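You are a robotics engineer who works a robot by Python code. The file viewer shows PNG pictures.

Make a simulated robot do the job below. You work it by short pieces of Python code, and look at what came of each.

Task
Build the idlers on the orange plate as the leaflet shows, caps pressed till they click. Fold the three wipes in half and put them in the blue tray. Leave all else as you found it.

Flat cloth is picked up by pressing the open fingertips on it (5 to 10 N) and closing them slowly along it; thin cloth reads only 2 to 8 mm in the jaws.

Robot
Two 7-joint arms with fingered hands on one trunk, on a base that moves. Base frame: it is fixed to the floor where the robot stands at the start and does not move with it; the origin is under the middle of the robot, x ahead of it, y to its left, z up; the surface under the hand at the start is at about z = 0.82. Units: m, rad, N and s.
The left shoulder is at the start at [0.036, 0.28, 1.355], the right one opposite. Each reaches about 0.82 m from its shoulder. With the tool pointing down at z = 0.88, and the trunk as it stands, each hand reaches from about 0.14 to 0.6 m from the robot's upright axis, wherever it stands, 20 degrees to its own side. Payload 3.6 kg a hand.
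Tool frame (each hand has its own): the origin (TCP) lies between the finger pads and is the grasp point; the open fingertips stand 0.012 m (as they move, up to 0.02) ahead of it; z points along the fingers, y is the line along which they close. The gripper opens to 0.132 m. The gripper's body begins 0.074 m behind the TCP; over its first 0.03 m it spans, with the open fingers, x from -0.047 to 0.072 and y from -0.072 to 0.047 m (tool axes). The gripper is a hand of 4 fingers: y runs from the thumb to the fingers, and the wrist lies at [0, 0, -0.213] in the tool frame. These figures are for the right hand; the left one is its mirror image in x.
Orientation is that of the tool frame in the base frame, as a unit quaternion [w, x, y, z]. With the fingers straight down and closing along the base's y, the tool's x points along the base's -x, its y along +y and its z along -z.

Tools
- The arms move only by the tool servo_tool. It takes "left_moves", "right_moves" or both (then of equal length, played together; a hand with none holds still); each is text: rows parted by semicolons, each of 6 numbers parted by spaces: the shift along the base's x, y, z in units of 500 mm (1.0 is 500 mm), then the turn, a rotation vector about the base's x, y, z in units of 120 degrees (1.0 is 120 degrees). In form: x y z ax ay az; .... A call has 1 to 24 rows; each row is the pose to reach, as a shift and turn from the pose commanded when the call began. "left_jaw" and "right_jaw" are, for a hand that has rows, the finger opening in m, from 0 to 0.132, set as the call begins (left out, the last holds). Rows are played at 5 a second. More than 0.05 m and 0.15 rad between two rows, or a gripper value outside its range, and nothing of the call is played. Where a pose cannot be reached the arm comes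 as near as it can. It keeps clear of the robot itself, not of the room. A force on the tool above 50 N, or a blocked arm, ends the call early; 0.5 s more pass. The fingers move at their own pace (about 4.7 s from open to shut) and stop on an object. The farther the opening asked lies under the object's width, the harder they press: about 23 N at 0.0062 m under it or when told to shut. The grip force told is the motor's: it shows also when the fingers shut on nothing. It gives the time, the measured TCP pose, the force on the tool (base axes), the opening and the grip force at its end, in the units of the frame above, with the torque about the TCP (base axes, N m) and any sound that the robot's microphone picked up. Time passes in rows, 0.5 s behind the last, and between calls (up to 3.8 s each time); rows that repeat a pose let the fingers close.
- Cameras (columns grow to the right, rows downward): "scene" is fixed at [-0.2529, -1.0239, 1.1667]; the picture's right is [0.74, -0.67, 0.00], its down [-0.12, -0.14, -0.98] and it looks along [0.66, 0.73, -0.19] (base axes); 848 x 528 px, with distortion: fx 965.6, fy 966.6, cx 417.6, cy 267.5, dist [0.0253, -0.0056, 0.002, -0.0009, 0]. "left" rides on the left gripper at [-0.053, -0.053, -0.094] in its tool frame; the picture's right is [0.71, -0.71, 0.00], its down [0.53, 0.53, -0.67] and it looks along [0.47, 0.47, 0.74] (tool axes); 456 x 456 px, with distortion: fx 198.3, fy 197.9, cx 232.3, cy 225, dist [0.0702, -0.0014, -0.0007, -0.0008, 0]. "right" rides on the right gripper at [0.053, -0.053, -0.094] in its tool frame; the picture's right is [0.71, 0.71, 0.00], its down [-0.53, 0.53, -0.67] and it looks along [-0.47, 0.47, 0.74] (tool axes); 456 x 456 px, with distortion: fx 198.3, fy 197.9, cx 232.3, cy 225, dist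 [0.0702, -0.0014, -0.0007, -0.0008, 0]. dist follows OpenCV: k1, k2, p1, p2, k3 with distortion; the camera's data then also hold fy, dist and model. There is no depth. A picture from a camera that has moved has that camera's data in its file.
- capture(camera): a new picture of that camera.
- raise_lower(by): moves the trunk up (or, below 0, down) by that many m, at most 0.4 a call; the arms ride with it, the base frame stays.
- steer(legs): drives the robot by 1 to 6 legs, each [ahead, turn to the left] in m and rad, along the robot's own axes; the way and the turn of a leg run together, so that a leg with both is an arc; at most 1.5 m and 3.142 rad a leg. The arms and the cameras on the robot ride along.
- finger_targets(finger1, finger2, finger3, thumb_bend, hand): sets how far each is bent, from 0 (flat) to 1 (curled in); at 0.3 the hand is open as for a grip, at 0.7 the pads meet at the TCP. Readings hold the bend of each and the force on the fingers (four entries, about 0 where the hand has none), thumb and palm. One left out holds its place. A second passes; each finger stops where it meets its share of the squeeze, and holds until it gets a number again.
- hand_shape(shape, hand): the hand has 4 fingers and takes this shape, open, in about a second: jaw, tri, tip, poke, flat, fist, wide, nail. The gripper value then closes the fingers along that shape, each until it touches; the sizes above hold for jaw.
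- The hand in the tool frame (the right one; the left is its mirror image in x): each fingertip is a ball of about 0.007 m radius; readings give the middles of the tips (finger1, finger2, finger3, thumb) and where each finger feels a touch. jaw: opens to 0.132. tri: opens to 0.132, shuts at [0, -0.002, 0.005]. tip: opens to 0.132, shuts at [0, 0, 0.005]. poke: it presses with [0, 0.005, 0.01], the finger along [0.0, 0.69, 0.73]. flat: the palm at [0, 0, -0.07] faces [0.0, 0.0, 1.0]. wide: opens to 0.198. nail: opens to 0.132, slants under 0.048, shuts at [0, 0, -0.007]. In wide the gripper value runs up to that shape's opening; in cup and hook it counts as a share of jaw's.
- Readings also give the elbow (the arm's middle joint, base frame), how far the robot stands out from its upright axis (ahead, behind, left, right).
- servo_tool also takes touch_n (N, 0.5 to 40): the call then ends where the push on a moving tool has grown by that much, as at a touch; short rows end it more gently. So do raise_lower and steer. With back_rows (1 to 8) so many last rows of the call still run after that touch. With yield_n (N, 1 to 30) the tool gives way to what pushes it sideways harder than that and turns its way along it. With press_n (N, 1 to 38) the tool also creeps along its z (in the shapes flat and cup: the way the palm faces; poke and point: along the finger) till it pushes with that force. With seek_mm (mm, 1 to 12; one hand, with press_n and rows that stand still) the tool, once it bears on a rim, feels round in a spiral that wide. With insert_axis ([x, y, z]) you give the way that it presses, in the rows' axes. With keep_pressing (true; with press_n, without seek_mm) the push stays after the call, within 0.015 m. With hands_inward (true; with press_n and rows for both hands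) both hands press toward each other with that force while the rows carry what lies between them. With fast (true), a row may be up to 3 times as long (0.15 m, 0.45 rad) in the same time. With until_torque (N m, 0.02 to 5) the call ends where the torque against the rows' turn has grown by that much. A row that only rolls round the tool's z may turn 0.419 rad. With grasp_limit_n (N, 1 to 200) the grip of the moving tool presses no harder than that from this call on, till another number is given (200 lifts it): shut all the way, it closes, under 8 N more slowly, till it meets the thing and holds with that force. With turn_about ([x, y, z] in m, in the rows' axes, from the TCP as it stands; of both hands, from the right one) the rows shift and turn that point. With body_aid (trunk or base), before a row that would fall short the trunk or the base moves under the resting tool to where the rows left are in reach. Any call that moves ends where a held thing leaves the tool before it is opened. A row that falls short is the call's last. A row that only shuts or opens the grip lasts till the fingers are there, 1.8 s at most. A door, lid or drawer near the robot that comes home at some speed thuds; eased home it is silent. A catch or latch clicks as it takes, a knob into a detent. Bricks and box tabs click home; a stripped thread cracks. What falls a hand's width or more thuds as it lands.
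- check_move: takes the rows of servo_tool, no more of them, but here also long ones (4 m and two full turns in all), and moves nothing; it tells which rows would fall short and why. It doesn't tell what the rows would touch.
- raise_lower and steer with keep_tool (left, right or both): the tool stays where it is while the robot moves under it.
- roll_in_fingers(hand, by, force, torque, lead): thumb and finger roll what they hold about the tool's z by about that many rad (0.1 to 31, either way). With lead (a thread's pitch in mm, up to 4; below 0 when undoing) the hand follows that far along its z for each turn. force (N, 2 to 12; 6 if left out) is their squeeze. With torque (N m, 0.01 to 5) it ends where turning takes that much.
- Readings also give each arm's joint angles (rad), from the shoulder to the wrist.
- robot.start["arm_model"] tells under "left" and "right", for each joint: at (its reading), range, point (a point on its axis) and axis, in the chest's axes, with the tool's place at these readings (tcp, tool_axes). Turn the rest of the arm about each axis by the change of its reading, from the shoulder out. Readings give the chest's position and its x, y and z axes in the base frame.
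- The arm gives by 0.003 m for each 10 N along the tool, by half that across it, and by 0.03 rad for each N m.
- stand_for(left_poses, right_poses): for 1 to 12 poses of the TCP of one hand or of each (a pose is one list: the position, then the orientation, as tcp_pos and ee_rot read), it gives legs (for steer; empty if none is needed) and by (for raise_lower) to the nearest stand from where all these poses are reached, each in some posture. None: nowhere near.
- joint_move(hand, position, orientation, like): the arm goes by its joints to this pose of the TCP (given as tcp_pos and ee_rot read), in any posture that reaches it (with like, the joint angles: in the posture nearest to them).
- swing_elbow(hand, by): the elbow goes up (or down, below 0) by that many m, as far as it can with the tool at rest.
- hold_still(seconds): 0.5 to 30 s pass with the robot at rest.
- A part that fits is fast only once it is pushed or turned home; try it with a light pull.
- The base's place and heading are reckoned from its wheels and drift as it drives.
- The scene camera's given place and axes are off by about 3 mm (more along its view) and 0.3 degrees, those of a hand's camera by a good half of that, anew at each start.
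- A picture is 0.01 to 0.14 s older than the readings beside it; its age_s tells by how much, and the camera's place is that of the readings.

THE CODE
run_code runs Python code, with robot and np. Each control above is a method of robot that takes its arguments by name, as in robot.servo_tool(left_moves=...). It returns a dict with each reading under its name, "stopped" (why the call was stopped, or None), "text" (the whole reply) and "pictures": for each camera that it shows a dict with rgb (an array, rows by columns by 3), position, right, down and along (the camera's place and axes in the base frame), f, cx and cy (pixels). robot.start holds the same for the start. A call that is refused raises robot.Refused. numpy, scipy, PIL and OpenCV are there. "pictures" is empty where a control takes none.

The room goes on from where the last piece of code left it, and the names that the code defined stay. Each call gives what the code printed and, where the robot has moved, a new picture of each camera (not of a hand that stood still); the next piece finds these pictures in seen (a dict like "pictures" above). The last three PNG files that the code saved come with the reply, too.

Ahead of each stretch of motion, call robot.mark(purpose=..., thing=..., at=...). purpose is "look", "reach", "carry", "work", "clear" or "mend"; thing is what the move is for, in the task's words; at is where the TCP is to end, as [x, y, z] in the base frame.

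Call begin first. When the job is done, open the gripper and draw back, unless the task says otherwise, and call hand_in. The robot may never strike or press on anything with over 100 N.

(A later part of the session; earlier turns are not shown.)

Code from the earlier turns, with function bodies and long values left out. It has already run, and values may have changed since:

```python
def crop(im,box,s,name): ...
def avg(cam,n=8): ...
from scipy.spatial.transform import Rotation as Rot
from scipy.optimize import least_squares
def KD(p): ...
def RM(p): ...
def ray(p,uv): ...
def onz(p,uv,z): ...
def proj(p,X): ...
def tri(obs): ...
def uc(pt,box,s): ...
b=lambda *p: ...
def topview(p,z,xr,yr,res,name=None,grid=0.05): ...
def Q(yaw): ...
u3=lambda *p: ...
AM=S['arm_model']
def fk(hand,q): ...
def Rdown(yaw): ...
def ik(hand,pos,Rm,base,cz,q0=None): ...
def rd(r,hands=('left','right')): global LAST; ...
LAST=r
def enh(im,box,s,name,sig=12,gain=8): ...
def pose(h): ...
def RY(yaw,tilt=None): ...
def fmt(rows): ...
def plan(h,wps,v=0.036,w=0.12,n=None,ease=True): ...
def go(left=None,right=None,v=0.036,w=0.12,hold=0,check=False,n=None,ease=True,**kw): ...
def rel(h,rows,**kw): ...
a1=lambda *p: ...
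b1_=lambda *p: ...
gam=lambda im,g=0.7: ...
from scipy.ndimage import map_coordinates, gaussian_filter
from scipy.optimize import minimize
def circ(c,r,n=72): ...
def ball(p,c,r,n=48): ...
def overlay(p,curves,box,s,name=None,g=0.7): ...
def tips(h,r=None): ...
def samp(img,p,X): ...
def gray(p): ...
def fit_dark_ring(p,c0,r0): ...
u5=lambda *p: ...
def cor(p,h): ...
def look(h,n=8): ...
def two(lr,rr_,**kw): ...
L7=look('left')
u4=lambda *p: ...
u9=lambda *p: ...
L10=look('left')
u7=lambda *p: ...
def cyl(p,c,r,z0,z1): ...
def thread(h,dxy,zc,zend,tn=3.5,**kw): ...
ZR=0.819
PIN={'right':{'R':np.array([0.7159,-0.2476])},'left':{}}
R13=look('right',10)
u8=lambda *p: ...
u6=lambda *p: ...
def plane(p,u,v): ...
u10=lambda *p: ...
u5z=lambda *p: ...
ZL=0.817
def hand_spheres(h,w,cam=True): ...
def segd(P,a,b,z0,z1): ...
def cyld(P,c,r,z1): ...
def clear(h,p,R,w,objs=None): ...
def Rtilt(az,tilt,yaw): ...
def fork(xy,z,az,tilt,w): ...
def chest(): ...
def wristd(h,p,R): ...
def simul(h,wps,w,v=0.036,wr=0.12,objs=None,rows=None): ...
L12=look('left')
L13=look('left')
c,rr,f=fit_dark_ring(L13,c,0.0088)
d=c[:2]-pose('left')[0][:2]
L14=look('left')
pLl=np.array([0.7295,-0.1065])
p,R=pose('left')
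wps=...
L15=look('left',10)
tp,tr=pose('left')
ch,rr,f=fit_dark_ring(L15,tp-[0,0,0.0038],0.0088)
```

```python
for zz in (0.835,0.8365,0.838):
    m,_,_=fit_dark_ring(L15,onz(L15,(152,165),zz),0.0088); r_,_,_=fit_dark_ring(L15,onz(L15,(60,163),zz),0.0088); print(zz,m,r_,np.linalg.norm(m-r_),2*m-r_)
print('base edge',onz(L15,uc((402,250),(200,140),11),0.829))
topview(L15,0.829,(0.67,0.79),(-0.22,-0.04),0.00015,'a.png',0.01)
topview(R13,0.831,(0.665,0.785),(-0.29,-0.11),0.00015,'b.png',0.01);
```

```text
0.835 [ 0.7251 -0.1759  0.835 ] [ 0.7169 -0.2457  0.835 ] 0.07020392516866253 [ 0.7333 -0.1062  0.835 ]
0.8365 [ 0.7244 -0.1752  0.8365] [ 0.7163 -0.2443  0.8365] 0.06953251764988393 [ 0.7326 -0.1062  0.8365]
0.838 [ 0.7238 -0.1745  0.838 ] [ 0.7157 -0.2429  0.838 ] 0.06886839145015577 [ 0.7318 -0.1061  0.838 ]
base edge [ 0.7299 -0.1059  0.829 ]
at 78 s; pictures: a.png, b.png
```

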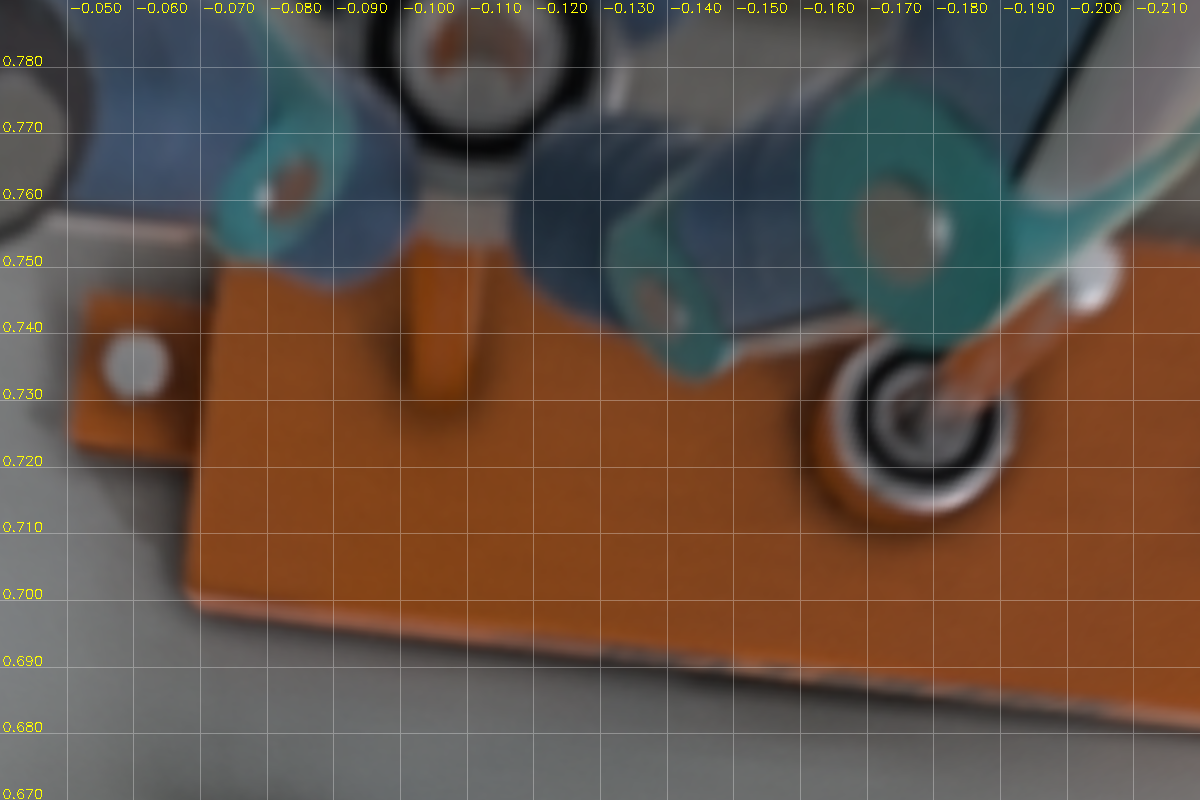

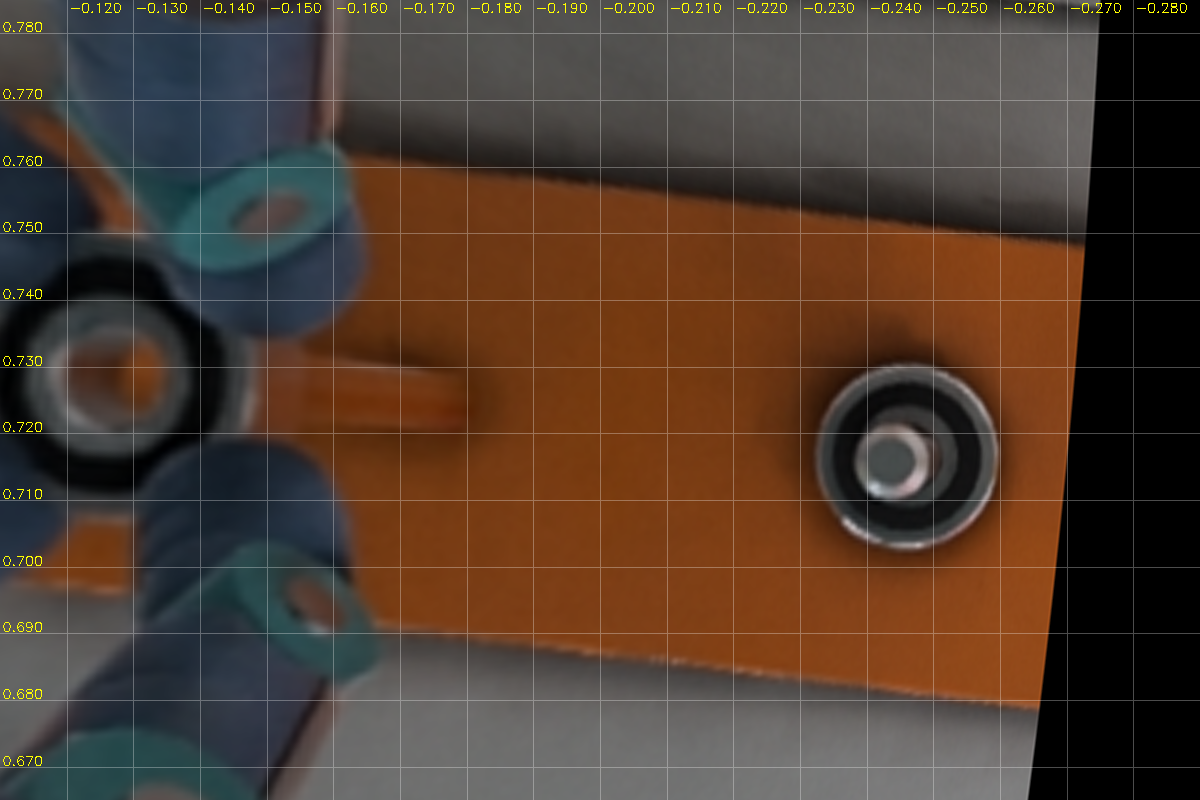

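```python
thread('left',(0.0015,0.0016),0.884,0.8405)
L16=look('left'); overlay(L16,[],(180,150,290,290),6,'L.png');
```

```text
t 82.8 stopped: stopped in row 20 (left hand): the force on the tool changed by as much as was asked; the commanded pose now lies on the row's line, as far along as the tool got
left pos [ 0.7315 -0.1051  0.8407] q [ 0.001  0.941  0.337 -0.001] F [-1.8, 1.7, 1.7] T [0.05, 0.04, 0.01] w 0.0205 g 14.1 elb [0.6288, 0.166, 1.0689] 
   ff [10.8, 14.1, 12.1, 0.0, 18.1, 0.0] j [1.131, 0.468, -1.112, 1.396, 1.187, -1.559, 0.422]
  >> left joints allow a turn about the tool's z of: [3.491, -2.967] | stopped in row 20 (left hand): the force on the tool changed by as much as was asked; the commanded pose now lies on the row's line, as far along as the tool got
at 83 s; pictures: scene, left, L.png
```

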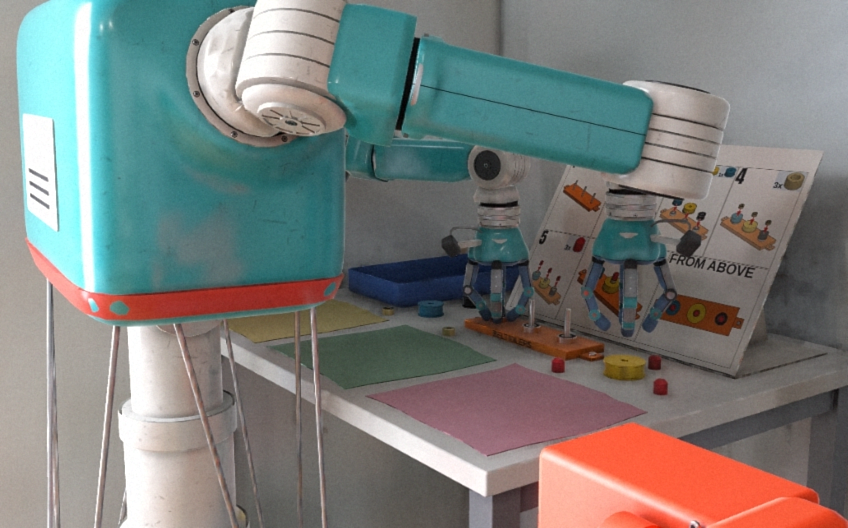

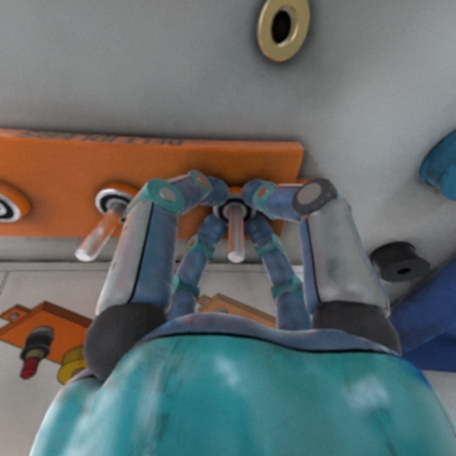

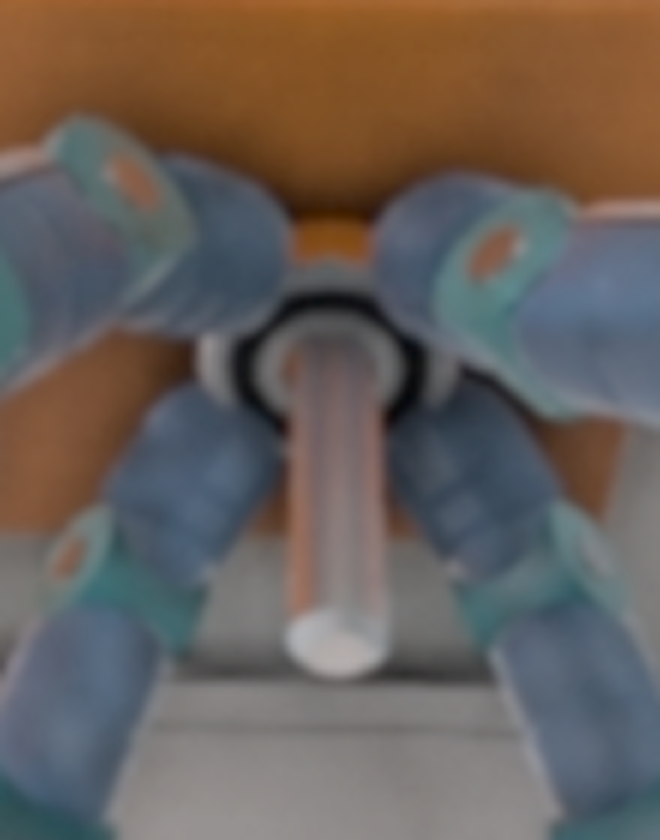

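```python
PIN['left']['L']=np.array([0.7311,-0.1047])
robot.mark(purpose='clear',thing='bearing',at=[0.7315,-0.105,0.87])
rel('left',[[0,0,0]],left_jaw=0.036)
robot.mark(purpose='reach',thing='teal pulley',at=[0.72,0.025,0.831])
r=robot.swing_elbow(hand='left',by=-0.11); rd(r,['left'])
p,R=pose('left')
wps=[(p+[0,0,0.014],None),(p+[0.001,0.02,0.027],None),(np.array([0.728,-0.055,0.868]),None)]
simul('left',wps,0.045,v=0.018)
go(left=wps,v=0.018,left_jaw=0.054);
```

```text
t 84.3 stopped: None
left pos [ 0.7314 -0.1049  0.8406] q [ 0.001  0.941  0.337 -0.001] F [-0.1, 0.0, 0.1] T [0.0, -0.01, 0.0] w 0.0378 g 13.9 elb [0.6289, 0.1672, 1.0692] 
   ff [0.0, 0.0, 0.0, 0.1, 0.0, 0.0] j [1.129, 0.469, -1.11, 1.401, 1.187, -1.559, 0.424]
  >> left joints allow a turn about the tool's z of: [3.491, -2.967]
t 85.8 stopped: None
left pos [ 0.7316 -0.1051  0.8408] q [ 0.001  0.942  0.336 -0.002] F [-0.1, 0.0, 1.4] T [0.02, -0.01, -0.01] w 0.0353 g 0.0 elb [0.548, 0.0989, 0.9631] 
   ff [0.0, 0.1, 0.0, 0.0, 1.5, 0.0] j [0.78, 0.059, -0.387, 1.377, 0.41, -1.991, -0.003]
6 rows {'leaf': (44, 4), 'tray': (100, 4), 'table': (21, 2), 'wall': (314, 6), 'sp3': (121, 4), 'black': (59, 4), 'teal': (41, 3), 'sp2': (93, 4)} d max 0.499 elbow y bound 0.238
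t 87.4 stopped: None
left pos [ 0.7273 -0.0548  0.8679] q [0.001 0.941 0.337 0.   ] F [-0.2, 0.0, 0.1] T [0.01, -0.02, 0.0] w 0.054 g 0.0 elb [0.5751, 0.17, 0.98] 
   ff [0.0, 0.0, 0.0, 0.0, 0.0, 0.0] j [0.794, 0.321, -0.527, 1.58, 0.73, -2.009, 0.166]
  >> left joints allow a turn about the tool's z of: [3.491, -2.793]
at 87 s; pictures: scene, left
```

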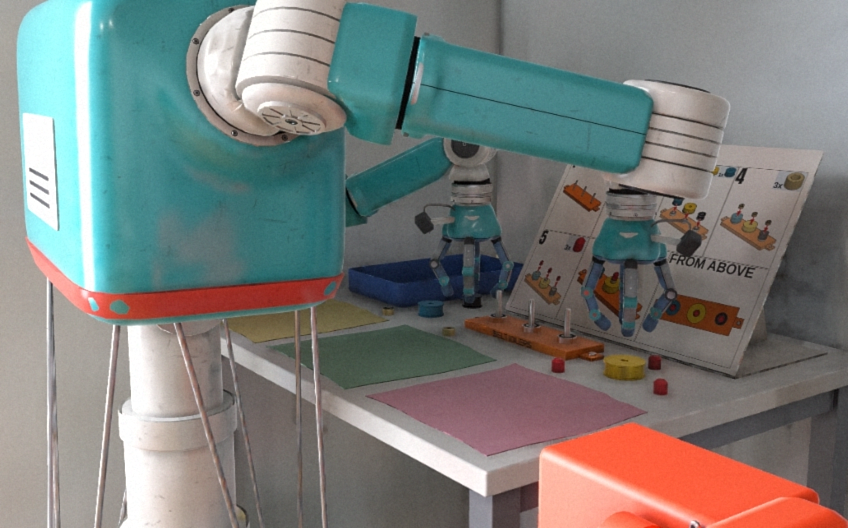

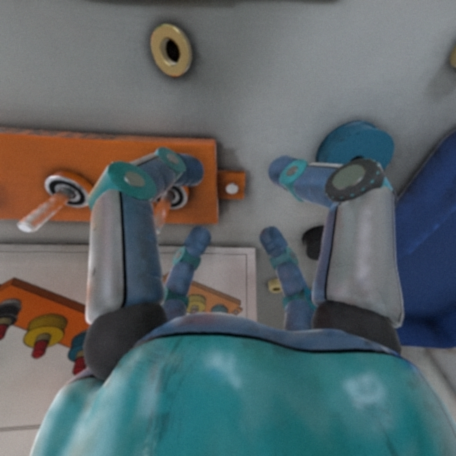

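```python
def ik2(h,p,R,dz=0,low=True,q0=None,base=None):
    c,A=chest(); c=c+[0,0,dz]
    if base is not None:
        Rz=Rot.from_euler('z',base[2]).as_matrix(); b0=np.array([*LAST['robot x, y, heading'][:2],0]); c=Rz@(c-b0)+b0+[base[0],base[1],0]; A=A@Rz.T
    pc=A@(np.array(p)-c); Rc=A@R.as_matrix()
    m=AM[h]; rg=np.array(m['range']); q0=np.clip(np.array(LAST[h+'_joint angles'] if q0 is None else q0),rg[:,0]+1e-3,rg[:,1]-1e-3)
    def f(q):
        pp,RR,pts=fk(h,q); e=A.T@pts[3]+c
        return np.r_[(pp-pc)*100,10*Rot.from_matrix(RR@Rc.T).as_rotvec(),0.02*(q-q0),(0.6*(e[1]+0.5) if low else 0)]
    s=least_squares(f,q0,bounds=(rg[:,0],rg[:,1])); pp,RR,pts=fk(h,s.x)
    return dict(err=round(float(np.linalg.norm(pp-pc)+0.2*np.linalg.norm(Rot.from_matrix(RR@Rc.T).as_rotvec())),3),el=np.round(A.T@pts[3]+c,3),d=round(float(np.linalg.norm(pts[5]-pts[1])),3),q=np.round(s.x,2))
print('now',ik2('left',pose('left')[0],pose('left')[1]))
for dz in (0,0.04,0.08,0.12):
    print('dz',dz)
    for k,p in (('teal hi',[0.72,0.025,0.868]),('teal',[0.72,0.025,0.831]),('sp2 hi',[0.672,0.071,0.855]),('black hi',[0.807,0.022,0.87]),('pR hi',[0.715,-0.2445,0.90]),('pR lo',[0.715,-0.2445,0.85])):
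        print('  ',k,ik2('left',p,RY(-141),dz))
    print('   right pM',ik2('right',[0.725,-0.178,0.852],RY(39),dz,low=False))
```

```text
now {'err': 0.0, 'el': array([0.574, 0.169, 0.978]), 'd': 0.466, 'q': array([ 0.79,  0.31, -0.52,  1.57,  0.72, -2.01,  0.16])}
dz 0
   teal hi {'err': 0.0, 'el': array([0.562, 0.244, 0.977]), 'd': 0.427, 'q': array([ 0.68,  0.53, -0.49,  1.76,  0.84, -2.01,  0.14])}
   teal {'err': 0.0, 'el': array([0.534, 0.223, 0.943]), 'd': 0.438, 'q': array([ 0.58,  0.4 , -0.4 ,  1.71,  0.64, -2.01, -0.01])}
   sp2 hi {'err': 0.0, 'el': array([0.525, 0.297, 0.963]), 'd': 0.374, 'q': array([ 0.51,  0.64, -0.46,  2.  ,  0.89, -2.01,  0.19])}
   black hi {'err': 0.0, 'el': array([0.579, 0.171, 0.984]), 'd': 0.506, 'q': array([ 0.8 ,  0.3 , -0.22,  1.34,  0.5 , -2.01, -0.26])}
   pR hi {'err': 0.0, 'el': array([ 0.518, -0.043,  1.045]), 'd': 0.566, 'q': array([ 1.12, -0.4 ,  0.05,  0.89, -0.11, -1.91, -0.11])}
   pR lo {'err': 0.0, 'el': array([ 0.514, -0.039,  1.033]), 'd': 0.575, 'q': array([ 1.07, -0.4 ,  0.04,  0.8 , -0.12, -1.78, -0.11])}
   right pM {'err': 0.0, 'el': array([ 0.514, -0.373,  1.104]), 'd': 0.562, 'q': array([ 1.36,  0.1 , -1.24,  0.94, -1.84,  1.46,  1.73])}
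dz 0.04
   teal hi {'err': 0.0, 'el': array([0.532, 0.221, 0.981]), 'd': 0.439, 'q': array([ 0.57,  0.39, -0.39,  1.71,  0.62, -2.01, -0.02])}
   teal {'err': 0.0, 'el': array([0.491, 0.173, 0.947]), 'd': 0.453, 'q': array([ 0.47,  0.17, -0.2 ,  1.64,  0.29, -2.01, -0.29])}
   sp2 hi {'err': 0.0, 'el': array([0.492, 0.274, 0.967]), 'd': 0.389, 'q': array([ 0.4 ,  0.51, -0.39,  1.93,  0.68, -2.01,  0.02])}
   black hi {'err': 0.0, 'el': array([ 0.522, -0.015,  1.052]), 'd': 0.514, 'q': array([ 1.03, -0.4 ,  1.02,  1.3 , -0.85, -1.74, -1.09])}
   pR hi {'err': 0.0, 'el': array([ 0.514, -0.04 ,  1.075]), 'd': 0.573, 'q': array([ 1.07, -0.4 ,  0.04,  0.82, -0.11, -1.8 , -0.11])}
   pR lo {'err': 0.0, 'el': array([ 0.513, -0.037,  1.07 ]), 'd': 0.585, 'q': array([ 1.05, -0.4 ,  0.05,  0.68, -0.13, -1.65, -0.11])}
   right pM {'err': 0.0, 'el': array([ 0.508, -0.36 ,  1.125]), 'd': 0.572, 'q': array([ 1.31,  0.05, -1.27,  0.84, -1.87,  1.39,  1.69])}
dz 0.08
   teal hi {'err': 0.0, 'el': array([0.486, 0.165, 0.984]), 'd': 0.454, 'q': array([ 0.46,  0.14, -0.17,  1.63,  0.24, -2.01, -0.33])}
   teal {'err': 0.0, 'el': array([0.434, 0.025, 1.001]), 'd': 0.469, 'q': array([ 0.5 , -0.4 ,  0.46,  1.55, -0.52, -1.81, -0.94])}
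   sp2 hi {'err': 0.0, 'el': array([0.448, 0.227, 0.97 ]), 'd': 0.408, 'q': array([ 0.28,  0.29, -0.24,  1.85,  0.38, -2.01, -0.24])}
   black hi {'err': 0.0, 'el': array([ 0.52 , -0.012,  1.087]), 'd': 0.526, 'q': array([ 1.02, -0.4 ,  1.09,  1.22, -0.87, -1.62, -1.08])}
   pR hi {'err': 0.0, 'el': array([ 0.513, -0.038,  1.11 ]), 'd': 0.582, 'q': array([ 1.05, -0.4 ,  0.05,  0.72, -0.13, -1.68, -0.11])}
   pR lo {'err': 0.0, 'el': array([ 0.518, -0.04 ,  1.12 ]), 'd': 0.597, 'q': array([ 1.1 , -0.4 ,  0.13,  0.47, -0.18, -1.47, -0.1 ])}
   right pM {'err': 0.0, 'el': array([ 0.5  , -0.34 ,  1.147]), 'd': 0.585, 'q': array([ 1.26, -0.02, -1.29,  0.69, -1.89,  1.31,  1.61])}
dz 0.12
   teal hi {'err': 0.0, 'el': array([0.433, 0.026, 1.041]), 'd': 0.471, 'q': array([ 0.5 , -0.4 ,  0.47,  1.54, -0.52, -1.8 , -0.94])}
   teal {'err': 0.0, 'el': array([0.431, 0.028, 1.039]), 'd': 0.489, 'q': array([ 0.49, -0.4 ,  0.51,  1.44, -0.52, -1.68, -0.93])}
   sp2 hi {'err': 0.0, 'el': array([0.388, 0.042, 1.018]), 'd': 0.427, 'q': array([ 0.3 , -0.4 ,  0.41,  1.76, -0.47, -1.83, -1.04])}
   black hi {'err': 0.0, 'el': array([ 0.524, -0.013,  1.133]), 'd': 0.541, 'q': array([ 1.06, -0.4 ,  1.29,  1.11, -0.97, -1.45, -1.1 ])}
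   pR hi {'err': 0.0, 'el': array([ 0.557, -0.049,  1.257]), 'd': 0.594, 'q': array([ 1.66, -0.22, -2.57,  0.55,  2.79, -0.96,  0.04])}
   pR lo {'err': 0.009, 'el': array([ 0.53 , -0.043,  1.18 ]), 'd': 0.603, 'q': array([ 1.27, -0.27, -1.38,  0.19,  1.39, -1.14,  0.05])}
   right pM {'err': 0.0, 'el': array([ 0.487, -0.301,  1.174]), 'd': 0.6, 'q': array([ 1.23, -0.16, -1.3 ,  0.4 , -1.89,  1.21,  1.47])}
at 87 s; pictures: none, as the robot has not moved
```

```python
r=robot.raise_lower(by=0.048,keep_tool='both'); rd(r); print(r['chest position'])
r=robot.swing_elbow(hand='left',by=-0.04); rd(r,['left'])
teal=onz(L15,(417,133),ZL+0.018); print(teal,onz(L10,(360,123),ZL+0.018))
print(ik2('left',[teal[0],teal[1],0.858],RY(-141),low=False))
```

```text
t 88.8 stopped: None
left pos [ 0.7275 -0.0552  0.867 ] q [ 0.001  0.942  0.336 -0.002] F [-0.1, 0.2, 0.2] T [-0.02, -0.01, 0.0] w 0.054 g 0.0 elb [0.561, 0.1731, 1.013] 
   ff [0.0, 0.0, 0.1, 0.0, 0.0, 0.1] j [0.735, 0.307, -0.576, 1.496, 0.682, -1.887, 0.122]
right pos [ 0.6832 -0.3631  0.8845] q [ 0.    -0.333  0.943  0.   ] F [0.3, 0.1, 0.2] T [-0.02, 0.06, 0.0] w 0.0371 g 0.1 elb [0.4582, -0.5411, 1.1428] 
   ff [0.0, 0.0, 0.1, 0.0, 0.0, 0.0] j [1.154, 0.637, -1.222, 1.429, -1.84, 1.443, 1.662]
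[0.2357, -0.0924, 1.2193]
t 89.7 stopped: None
left pos [ 0.7271 -0.0555  0.8675] q [ 0.001  0.942  0.336 -0.002] F [-0.3, 0.0, 0.0] T [0.0, -0.04, 0.01] w 0.054 g 0.1 elb [0.533, 0.1391, 0.9889] 
   ff [0.0, 0.0, 0.0, 0.1, 0.1, 0.1] j [0.656, 0.147, -0.37, 1.492, 0.424, -1.99, -0.056]
[0.7202 0.0248 0.835 ] [0.7196 0.0256 0.835 ]
{'err': 0.0, 'el': array([0.513, 0.202, 0.973]), 'd': 0.448, 'q': array([ 0.52,  0.3 , -0.32,  1.66,  0.49, -2.01, -0.13])}
at 90 s; pictures: scene
```

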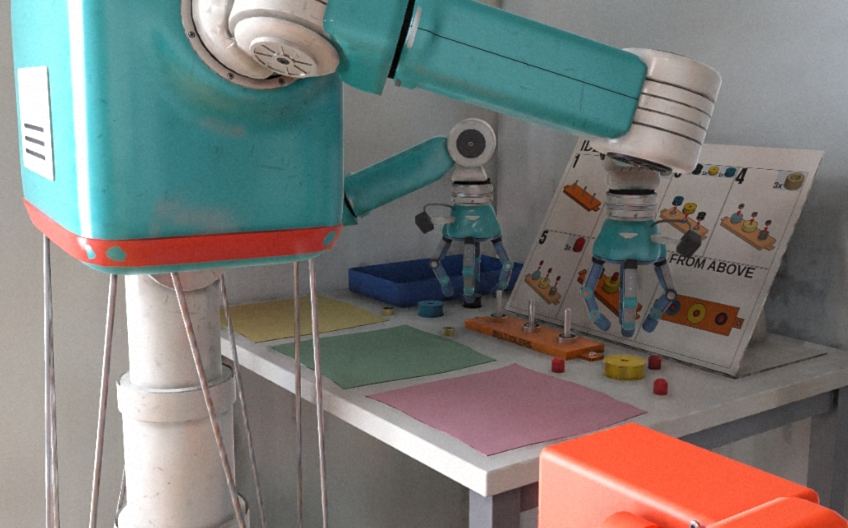

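```python
robot.mark(purpose='reach',thing='teal and yellow pulleys',at=[teal[0],teal[1],0.831])
go(left=[([0.723,-0.005,0.865],None),([teal[0],teal[1],0.855],None)],right=[([0.6835,-0.3635,0.858],None)],v=0.02,right_jaw=0.066)
L17=look('left'); R17=look('right')
def fit_edge(p,c0,r0,fn,n=72,mask=None):
    "circle at height c0[2] on which fn(rgb) falls most from inside to outside"
    g=gaussian_filter(fn(p['rgb'].astype(float)),0.6); z=c0[2]; m=np.ones(n,bool) if mask is None else mask
    def f(x):
        c=[c0[0]+x[0]*1e-3,c0[1]+x[1]*1e-3,z]; r=r0+x[2]*1e-3
        return -(samp(g,p,circ(c,r-0.0005,n))-samp(g,p,circ(c,r+0.0005,n)))[m].mean()
    s=minimize(f,[0,0,0],method='Nelder-Mead',options=dict(initial_simplex=np.r_[np.zeros((1,3)),np.eye(3)*0.6],xatol=0.01))
    return np.array([c0[0]+s.x[0]*1e-3,c0[1]+s.x[1]*1e-3,z]),r0+s.x[2]*1e-3,-s.fun
def hole(p,c0,r0=0.0043): return fit_edge(p,c0,r0,lambda im:-im.mean(2))
ct,rt,f=hole(L17,teal); cy,ry,f2=hole(R17,[0.6835,-0.3623,0.837]); print(ct,rt,f,cy,ry,f2)
overlay(L17,[circ(ct,rt,24),circ(ct,0.019),circ(ct-[0,0,.018],0.019)],(170,130,310,280),6,'L.png',0.6);overlay(R17,[circ(cy,ry,24),circ(cy,0.025),circ(cy-[0,0,.018],0.025)],(170,130,310,280),6,'R.png',0.6);
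```

```text
t 91.4 stopped: None
left pos [0.7202 0.0251 0.8555] q [ 0.001  0.942  0.336 -0.002] F [0.0, 0.1, 0.1] T [0.0, 0.01, 0.0] w 0.054 g 0.0 elb [0.523, 0.2187, 0.9831] 
   ff [0.1, 0.1, 0.1, 0.0, 0.1, 0.0] j [0.539, 0.375, -0.394, 1.667, 0.593, -1.963, -0.047]
right pos [ 0.6839 -0.3631  0.8574] q [ 0.    -0.333  0.943 -0.001] F [0.4, -0.1, 0.3] T [0.0, 0.07, 0.01] w 0.0662 g 0.0 elb [0.4571, -0.5341, 1.1301] 
   ff [0.1, 0.0, 0.0, 0.1, 0.0, 0.0] j [1.122, 0.606, -1.244, 1.379, -1.869, 1.398, 1.642]
  >> left joints allow a turn about the tool's z of: [3.316, -3.142] | right joints allow a turn about the tool's z of: [1.396, -4.538]
[0.7181 0.0237 0.835 ] 0.004192446932178084 17.944698422164294 [ 0.6839 -0.3627  0.837 ] 0.00442962976701288 27.616661503427466
at 91 s; pictures: scene, right, left, L.png, R.png
```

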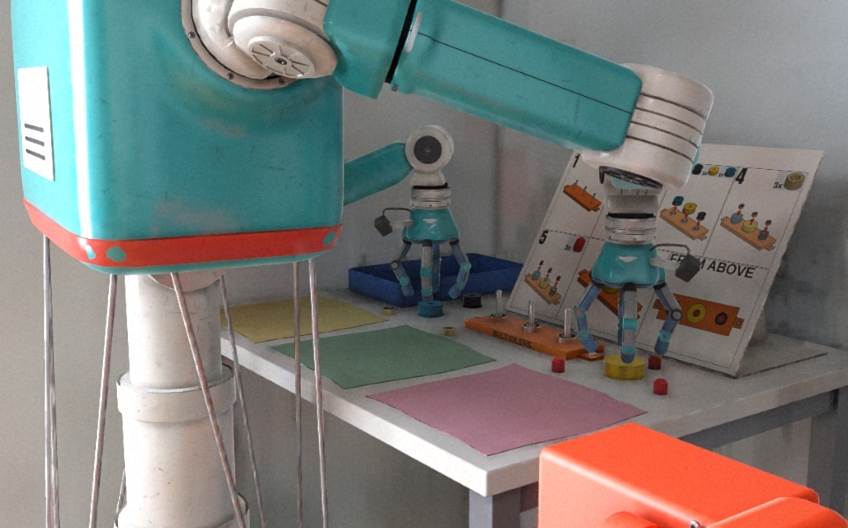

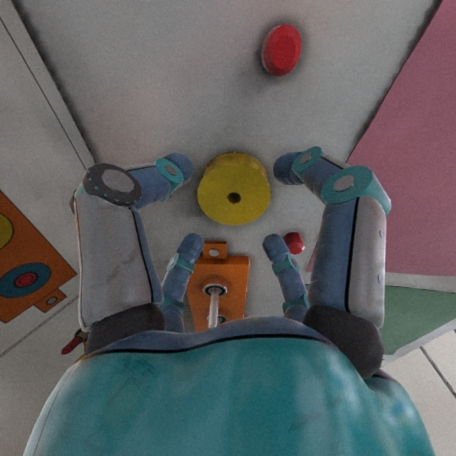

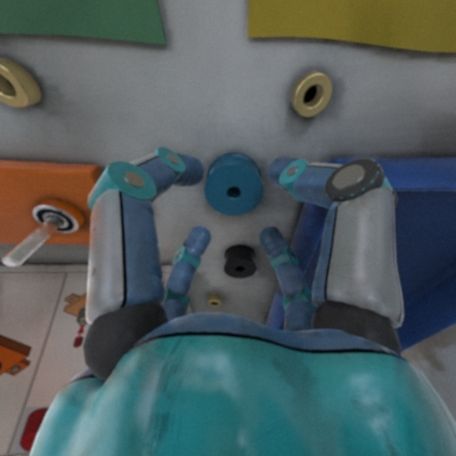

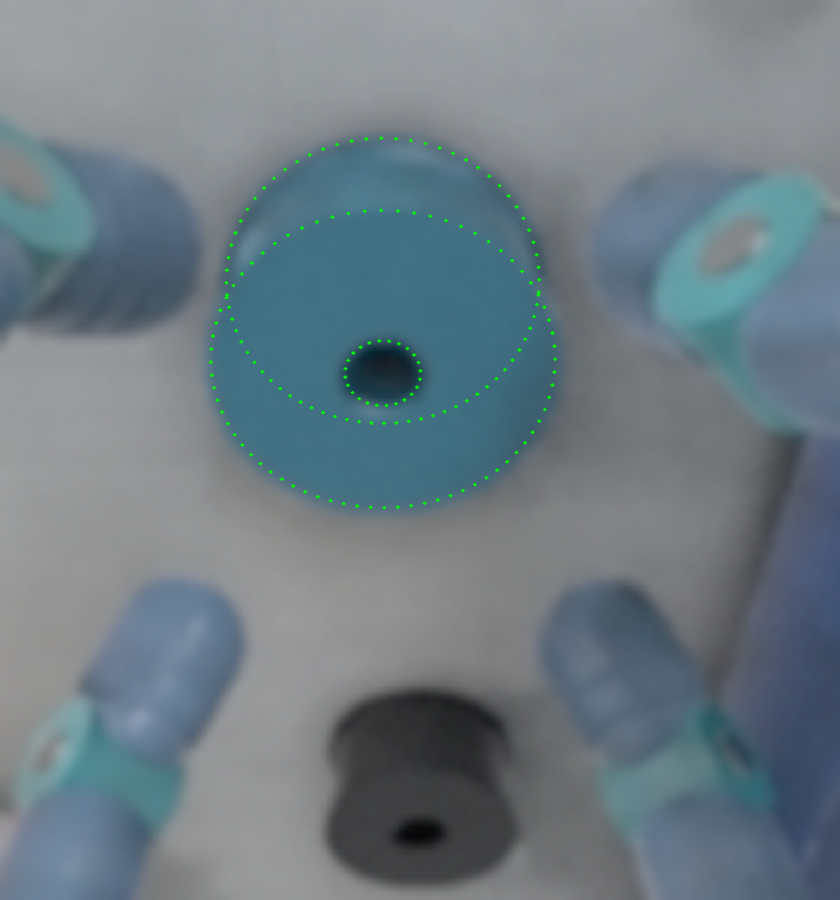

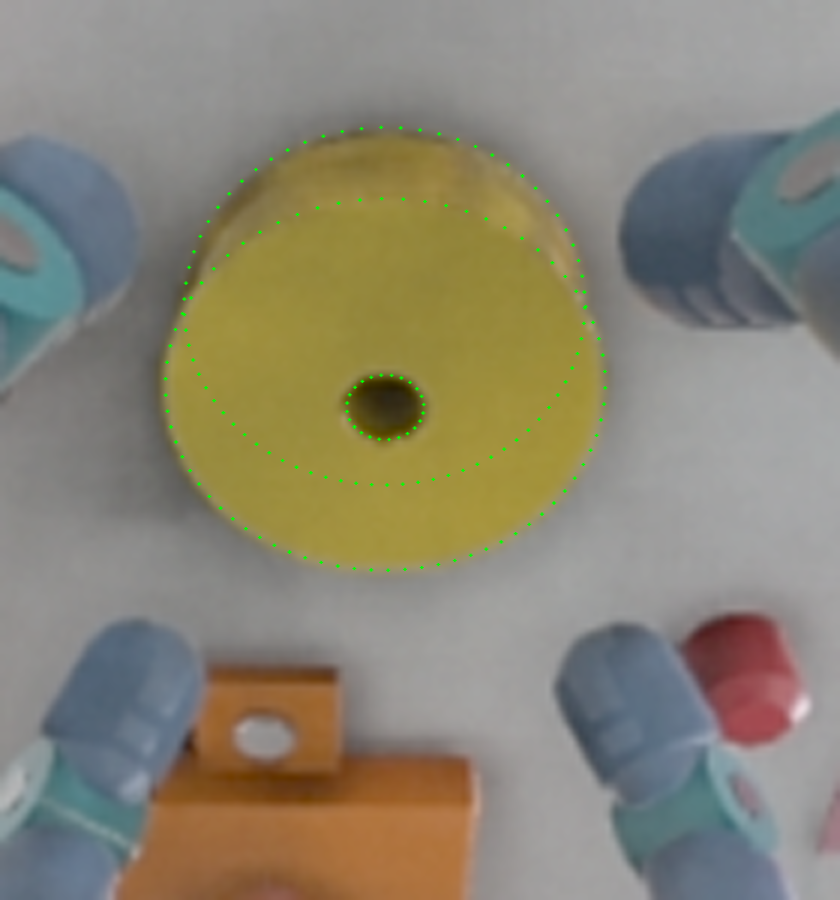

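```python
go(left=[([0.7175,0.024,0.845],None),([0.7173,0.024,0.8312],None)],right=[([0.6837,-0.364,0.846],None),([0.6837,-0.3642,0.8332],None)],v=0.009)
two([[0,0,0]]*2,[[0,0,0]]*2,left_jaw=0.0,right_jaw=0.0,grasp_limit_n=14)
print(LAST.get('left_touch'),LAST.get('right_touch'))
L18=look('left'); R18=look('right')
overlay(L18,[],(170,150,300,290),6,'L.png',0.6);overlay(R18,[],(170,150,300,290),6,'R.png',0.6);
```

```text
t 92.7 stopped: None
left pos [0.7181 0.0236 0.831 ] q [ 0.001  0.942  0.336 -0.002] F [-0.1, 0.0, 0.1] T [0.01, 0.01, 0.01] w 0.054 g 0.0 elb [0.5279, 0.236, 0.9909] 
   ff [0.1, 0.1, 0.0, 0.0, 0.0, 0.1] j [0.55, 0.447, -0.517, 1.628, 0.677, -1.841, 0.023]
right pos [ 0.684  -0.3648  0.8334] q [ 0.    -0.333  0.943 -0.001] F [-0.1, 0.3, 0.2] T [-0.05, 0.0, 0.0] w 0.0662 g 0.1 elb [0.455, -0.529, 1.1179] 
   ff [0.0, 0.1, 0.1, 0.0, 0.0, 0.1] j [1.093, 0.579, -1.262, 1.328, -1.894, 1.356, 1.62]
  >> left joints allow a turn about the tool's z of: [3.316, -3.316] | right joints allow a turn about the tool's z of: [1.396, -4.538]
t 94.4 stopped: None
left pos [0.7181 0.0241 0.8309] q [ 0.001  0.942  0.336 -0.002] F [0.0, 0.0, 0.2] T [0.0, 0.01, 0.0] w 0.0338 g 9.8 elb [0.5279, 0.237, 0.991] 
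   ff [8.1, 9.0, 8.6, 0.0, 8.7, 0.0] j [0.55, 0.449, -0.517, 1.63, 0.675, -1.84, 0.021]
right pos [ 0.6842 -0.3643  0.8337] q [ 0.    -0.333  0.943 -0.001] F [0.0, 0.2, 0.3] T [-0.03, 0.02, 0.0] w 0.0436 g 13.9 elb [0.456, -0.5291, 1.119] 
   ff [12.3, 12.4, 12.4, 0.0, 12.1, 0.0] j [1.094, 0.579, -1.262, 1.33, -1.894, 1.356, 1.621]
  >> left joints allow a turn about the tool's z of: [3.316, -3.316] | right joints allow a turn about the tool's z of: [1.396, -4.538]
[[-0.0199, 0.0013, 0.0052], [0.0009, 0.0196, 0.0047], [0.0204, -0.0009, 0.005], [-0.0013, -0.0187, 0.0048]] [[0.0239, -0.0004, 0.0048], [-0.0001, 0.0246, 0.0039], [-0.0231, 0.0003, 0.0052], [0.0004, -0.0219, 0.0054]]
at 94 s; pictures: scene, right, left, L.png, R.png
```

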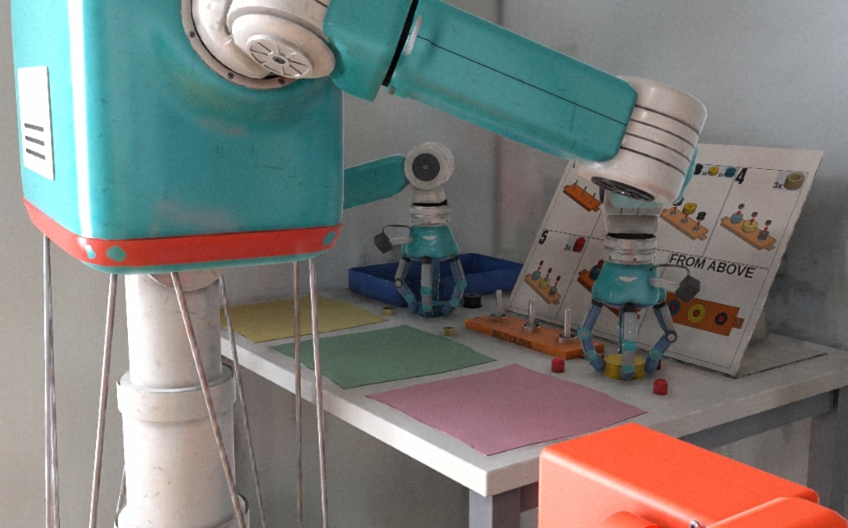

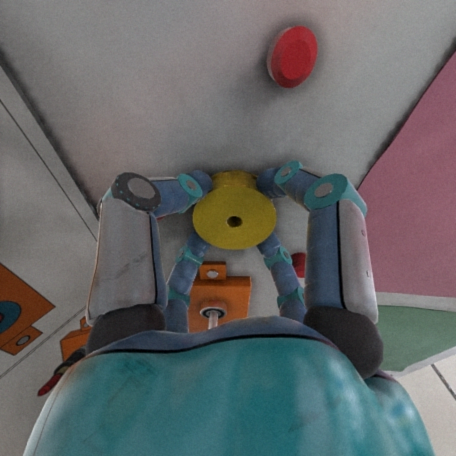

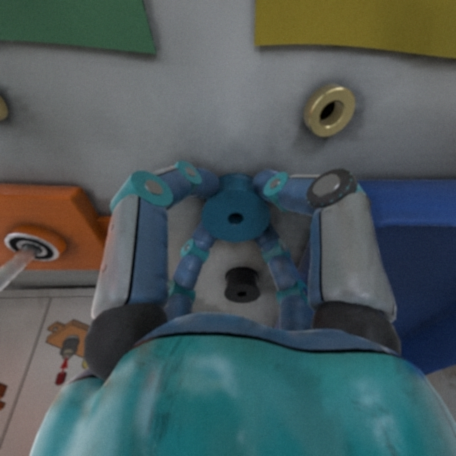

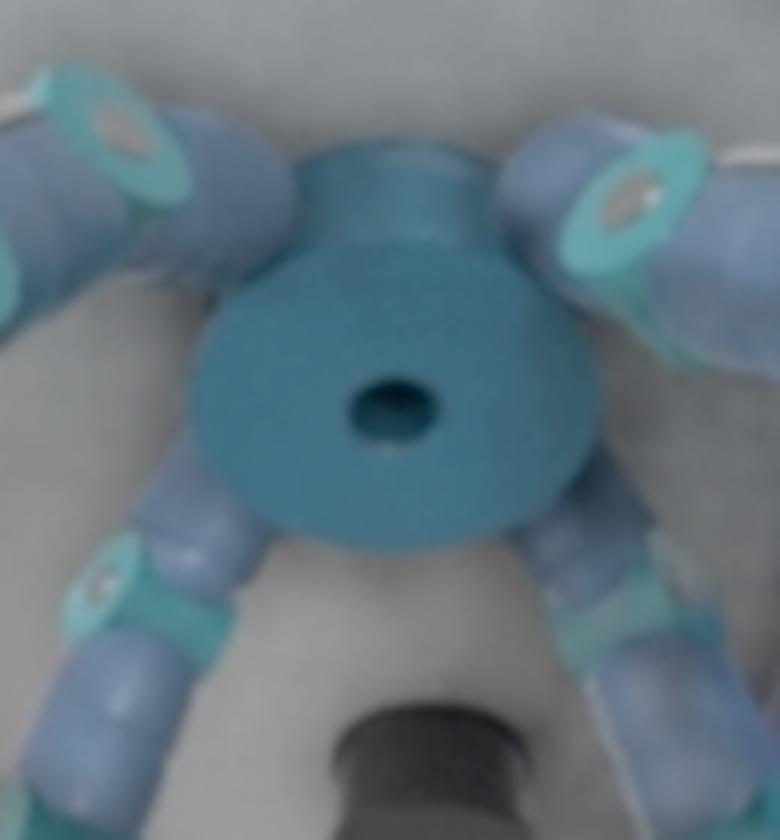

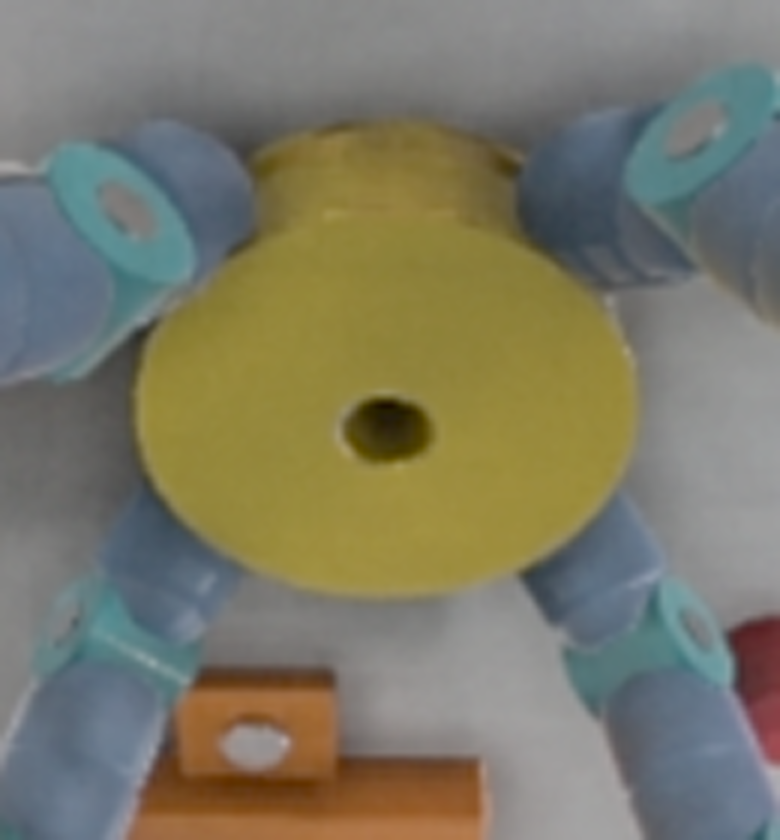

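```python
tp,_=pose('left'); hl=hole(L18,[tp[0]+0.001,tp[1],ZL+0.018]); print('teal in hand',hl[0]-tp,hl[1])
tq,_=pose('right'); hr=hole(R18,[tq[0],tq[1]+0.002,ZR+0.018]); print('yellow in hand',hr[0]-tq,hr[1])
P=PIN['left']['L']
robot.mark(purpose='carry',thing='teal pulley onto the left pin',at=[P[0],P[1],0.85])
go(left=[(tp+[0.001,-0.008,0.012],None),([0.723,-0.03,0.875],None),([0.728,-0.072,0.902],None),([P[0],P[1],0.904],None)],
   right=[(tq+[0,0,0.02],None),([0.69,-0.345,0.90],None)],v=0.016)
L19=look('left',10); tp,_=pose('left')
h1=hole(L19,tp+hl[0]*0+[0.001,0,0.004]); ring=fit_dark_ring(L19,[P[0]+0.0012,P[1]-0.001,0.8365],0.0088); print('held',h1,'ring',ring)
for zz in (0.835,0.8365):
    m,_,_=fit_dark_ring(L19,[0.7244,-0.1752,zz],0.0088); r_,_,_=fit_dark_ring(L19,[0.7163,-0.2443,zz],0.0088); print(zz,m,r_,np.linalg.norm(m-r_),2*m-r_)
overlay(L19,[circ(h1[0],h1[1],24),circ(ring[0],ring[1]),circ(ring[0],0.013)],(190,135,280,245),9,'L.png',0.6);
```

```text
teal in hand [ 0.0001 -0.0007  0.0041] 0.0042346664759238
yellow in hand [-0.0004  0.002   0.0033] 0.004370199933493544
t 97.5 stopped: None
left pos [ 0.7311 -0.1053  0.9045] q [0.001 0.941 0.337 0.   ] F [-0.1, 0.2, -0.2] T [-0.03, -0.01, 0.0] w 0.0338 g 9.5 elb [0.6039, 0.1521, 1.073] 
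   ff [8.1, 8.9, 8.5, 0.0, 8.7, 0.1] j [0.976, 0.349, -0.806, 1.405, 0.942, -1.791, 0.316]
right pos [ 0.6897 -0.3449  0.9001] q [ 0.001 -0.332  0.943  0.   ] F [0.3, 0.3, -0.1] T [-0.04, 0.07, -0.01] w 0.0436 g 14.0 elb [0.4681, -0.5291, 1.15] 
   ff [12.2, 12.3, 12.3, 0.1, 12.1, 0.0] j [1.192, 0.6, -1.213, 1.417, -1.826, 1.475, 1.689]
  >> left joints allow a turn about the tool's z of: [3.491, -2.967] | right joints allow a turn about the tool's z of: [1.396, -4.712]
held (array([ 0.7314, -0.1061,  0.9085]), np.float64(0.004218941533068938), np.float64(16.543160826821055)) ring (array([ 0.7307, -0.105 ,  0.8365]), np.float64(0.008687535415321324), np.float64(28.142587721194204))
0.835 [ 0.7231 -0.1753  0.835 ] [ 0.7156 -0.2447  0.835 ] 0.06980636836245707 [ 0.7307 -0.1059  0.835 ]
0.8365 [ 0.7225 -0.1746  0.8365] [ 0.7151 -0.2433  0.8365] 0.06915828728425844 [ 0.73   -0.1058  0.8365]
at 97 s; pictures: scene, right, left, L.png
```

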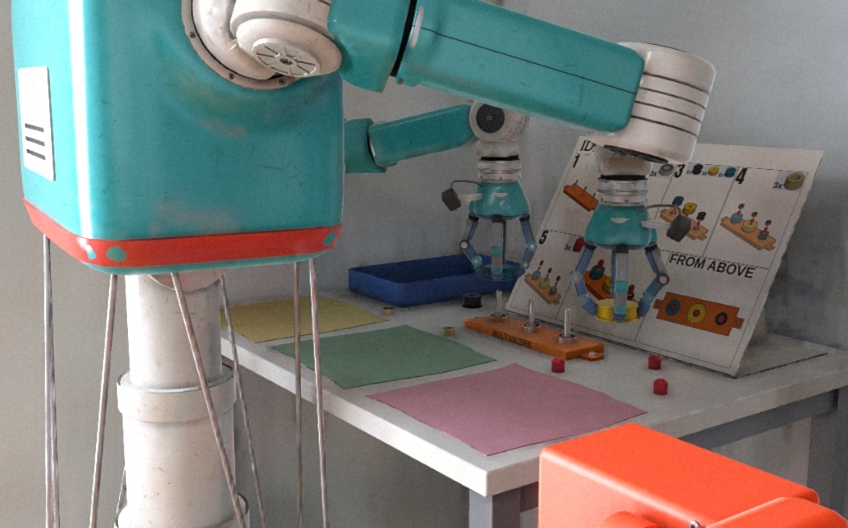

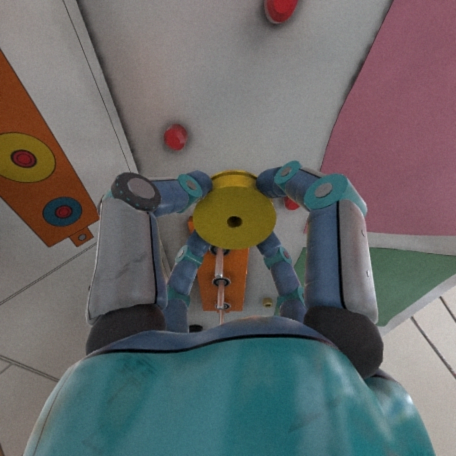

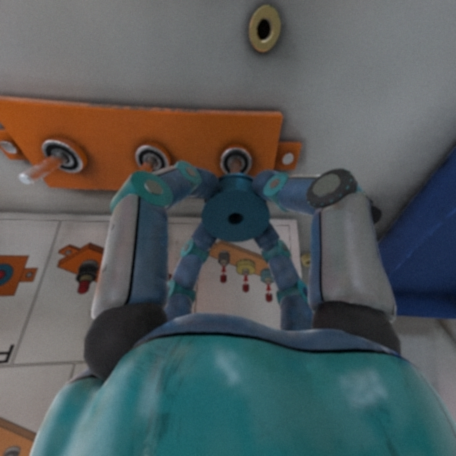

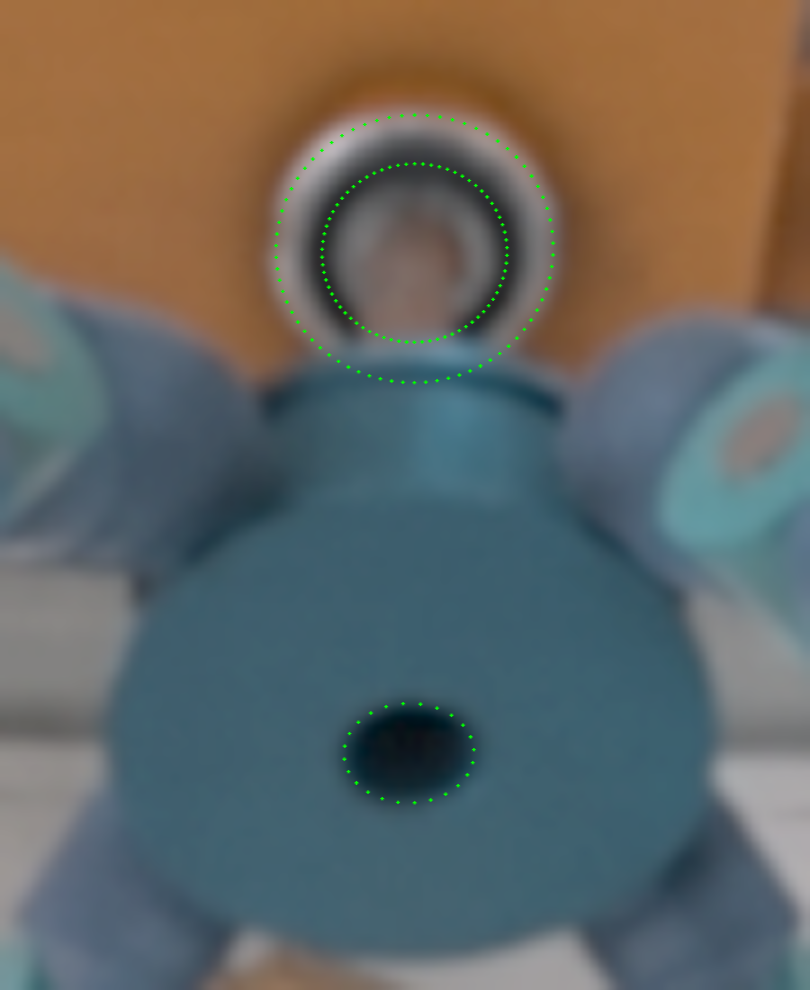

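```python
thread('left',(-0.0005,0.001),0.887,0.8505)
L20=look('left'); overlay(L20,[],(180,150,290,290),6,'L.png',0.6);
```

```text
t 101.8 stopped: stopped in row 18 (left hand): the force on the tool changed by as much as was asked; the commanded pose now lies on the row's line, as far along as the tool got
left pos [ 0.7311 -0.1042  0.8503] q [0.001 0.941 0.337 0.   ] F [0.1, -1.0, -0.2] T [-0.02, 0.0, 0.01] w 0.0346 g 12.0 elb [0.5921, 0.1511, 1.0531] 
   ff [9.5, 11.6, 10.5, 0.1, 10.8, 0.1] j [0.915, 0.321, -0.853, 1.316, 0.883, -1.674, 0.267]
  >> left joints allow a turn about the tool's z of: [3.316, -3.142] | stopped in row 18 (left hand): the force on the tool changed by as much as was asked; the commanded pose now lies on the row's line, as far along as the tool got
at 102 s; pictures: scene, left, L.png
```

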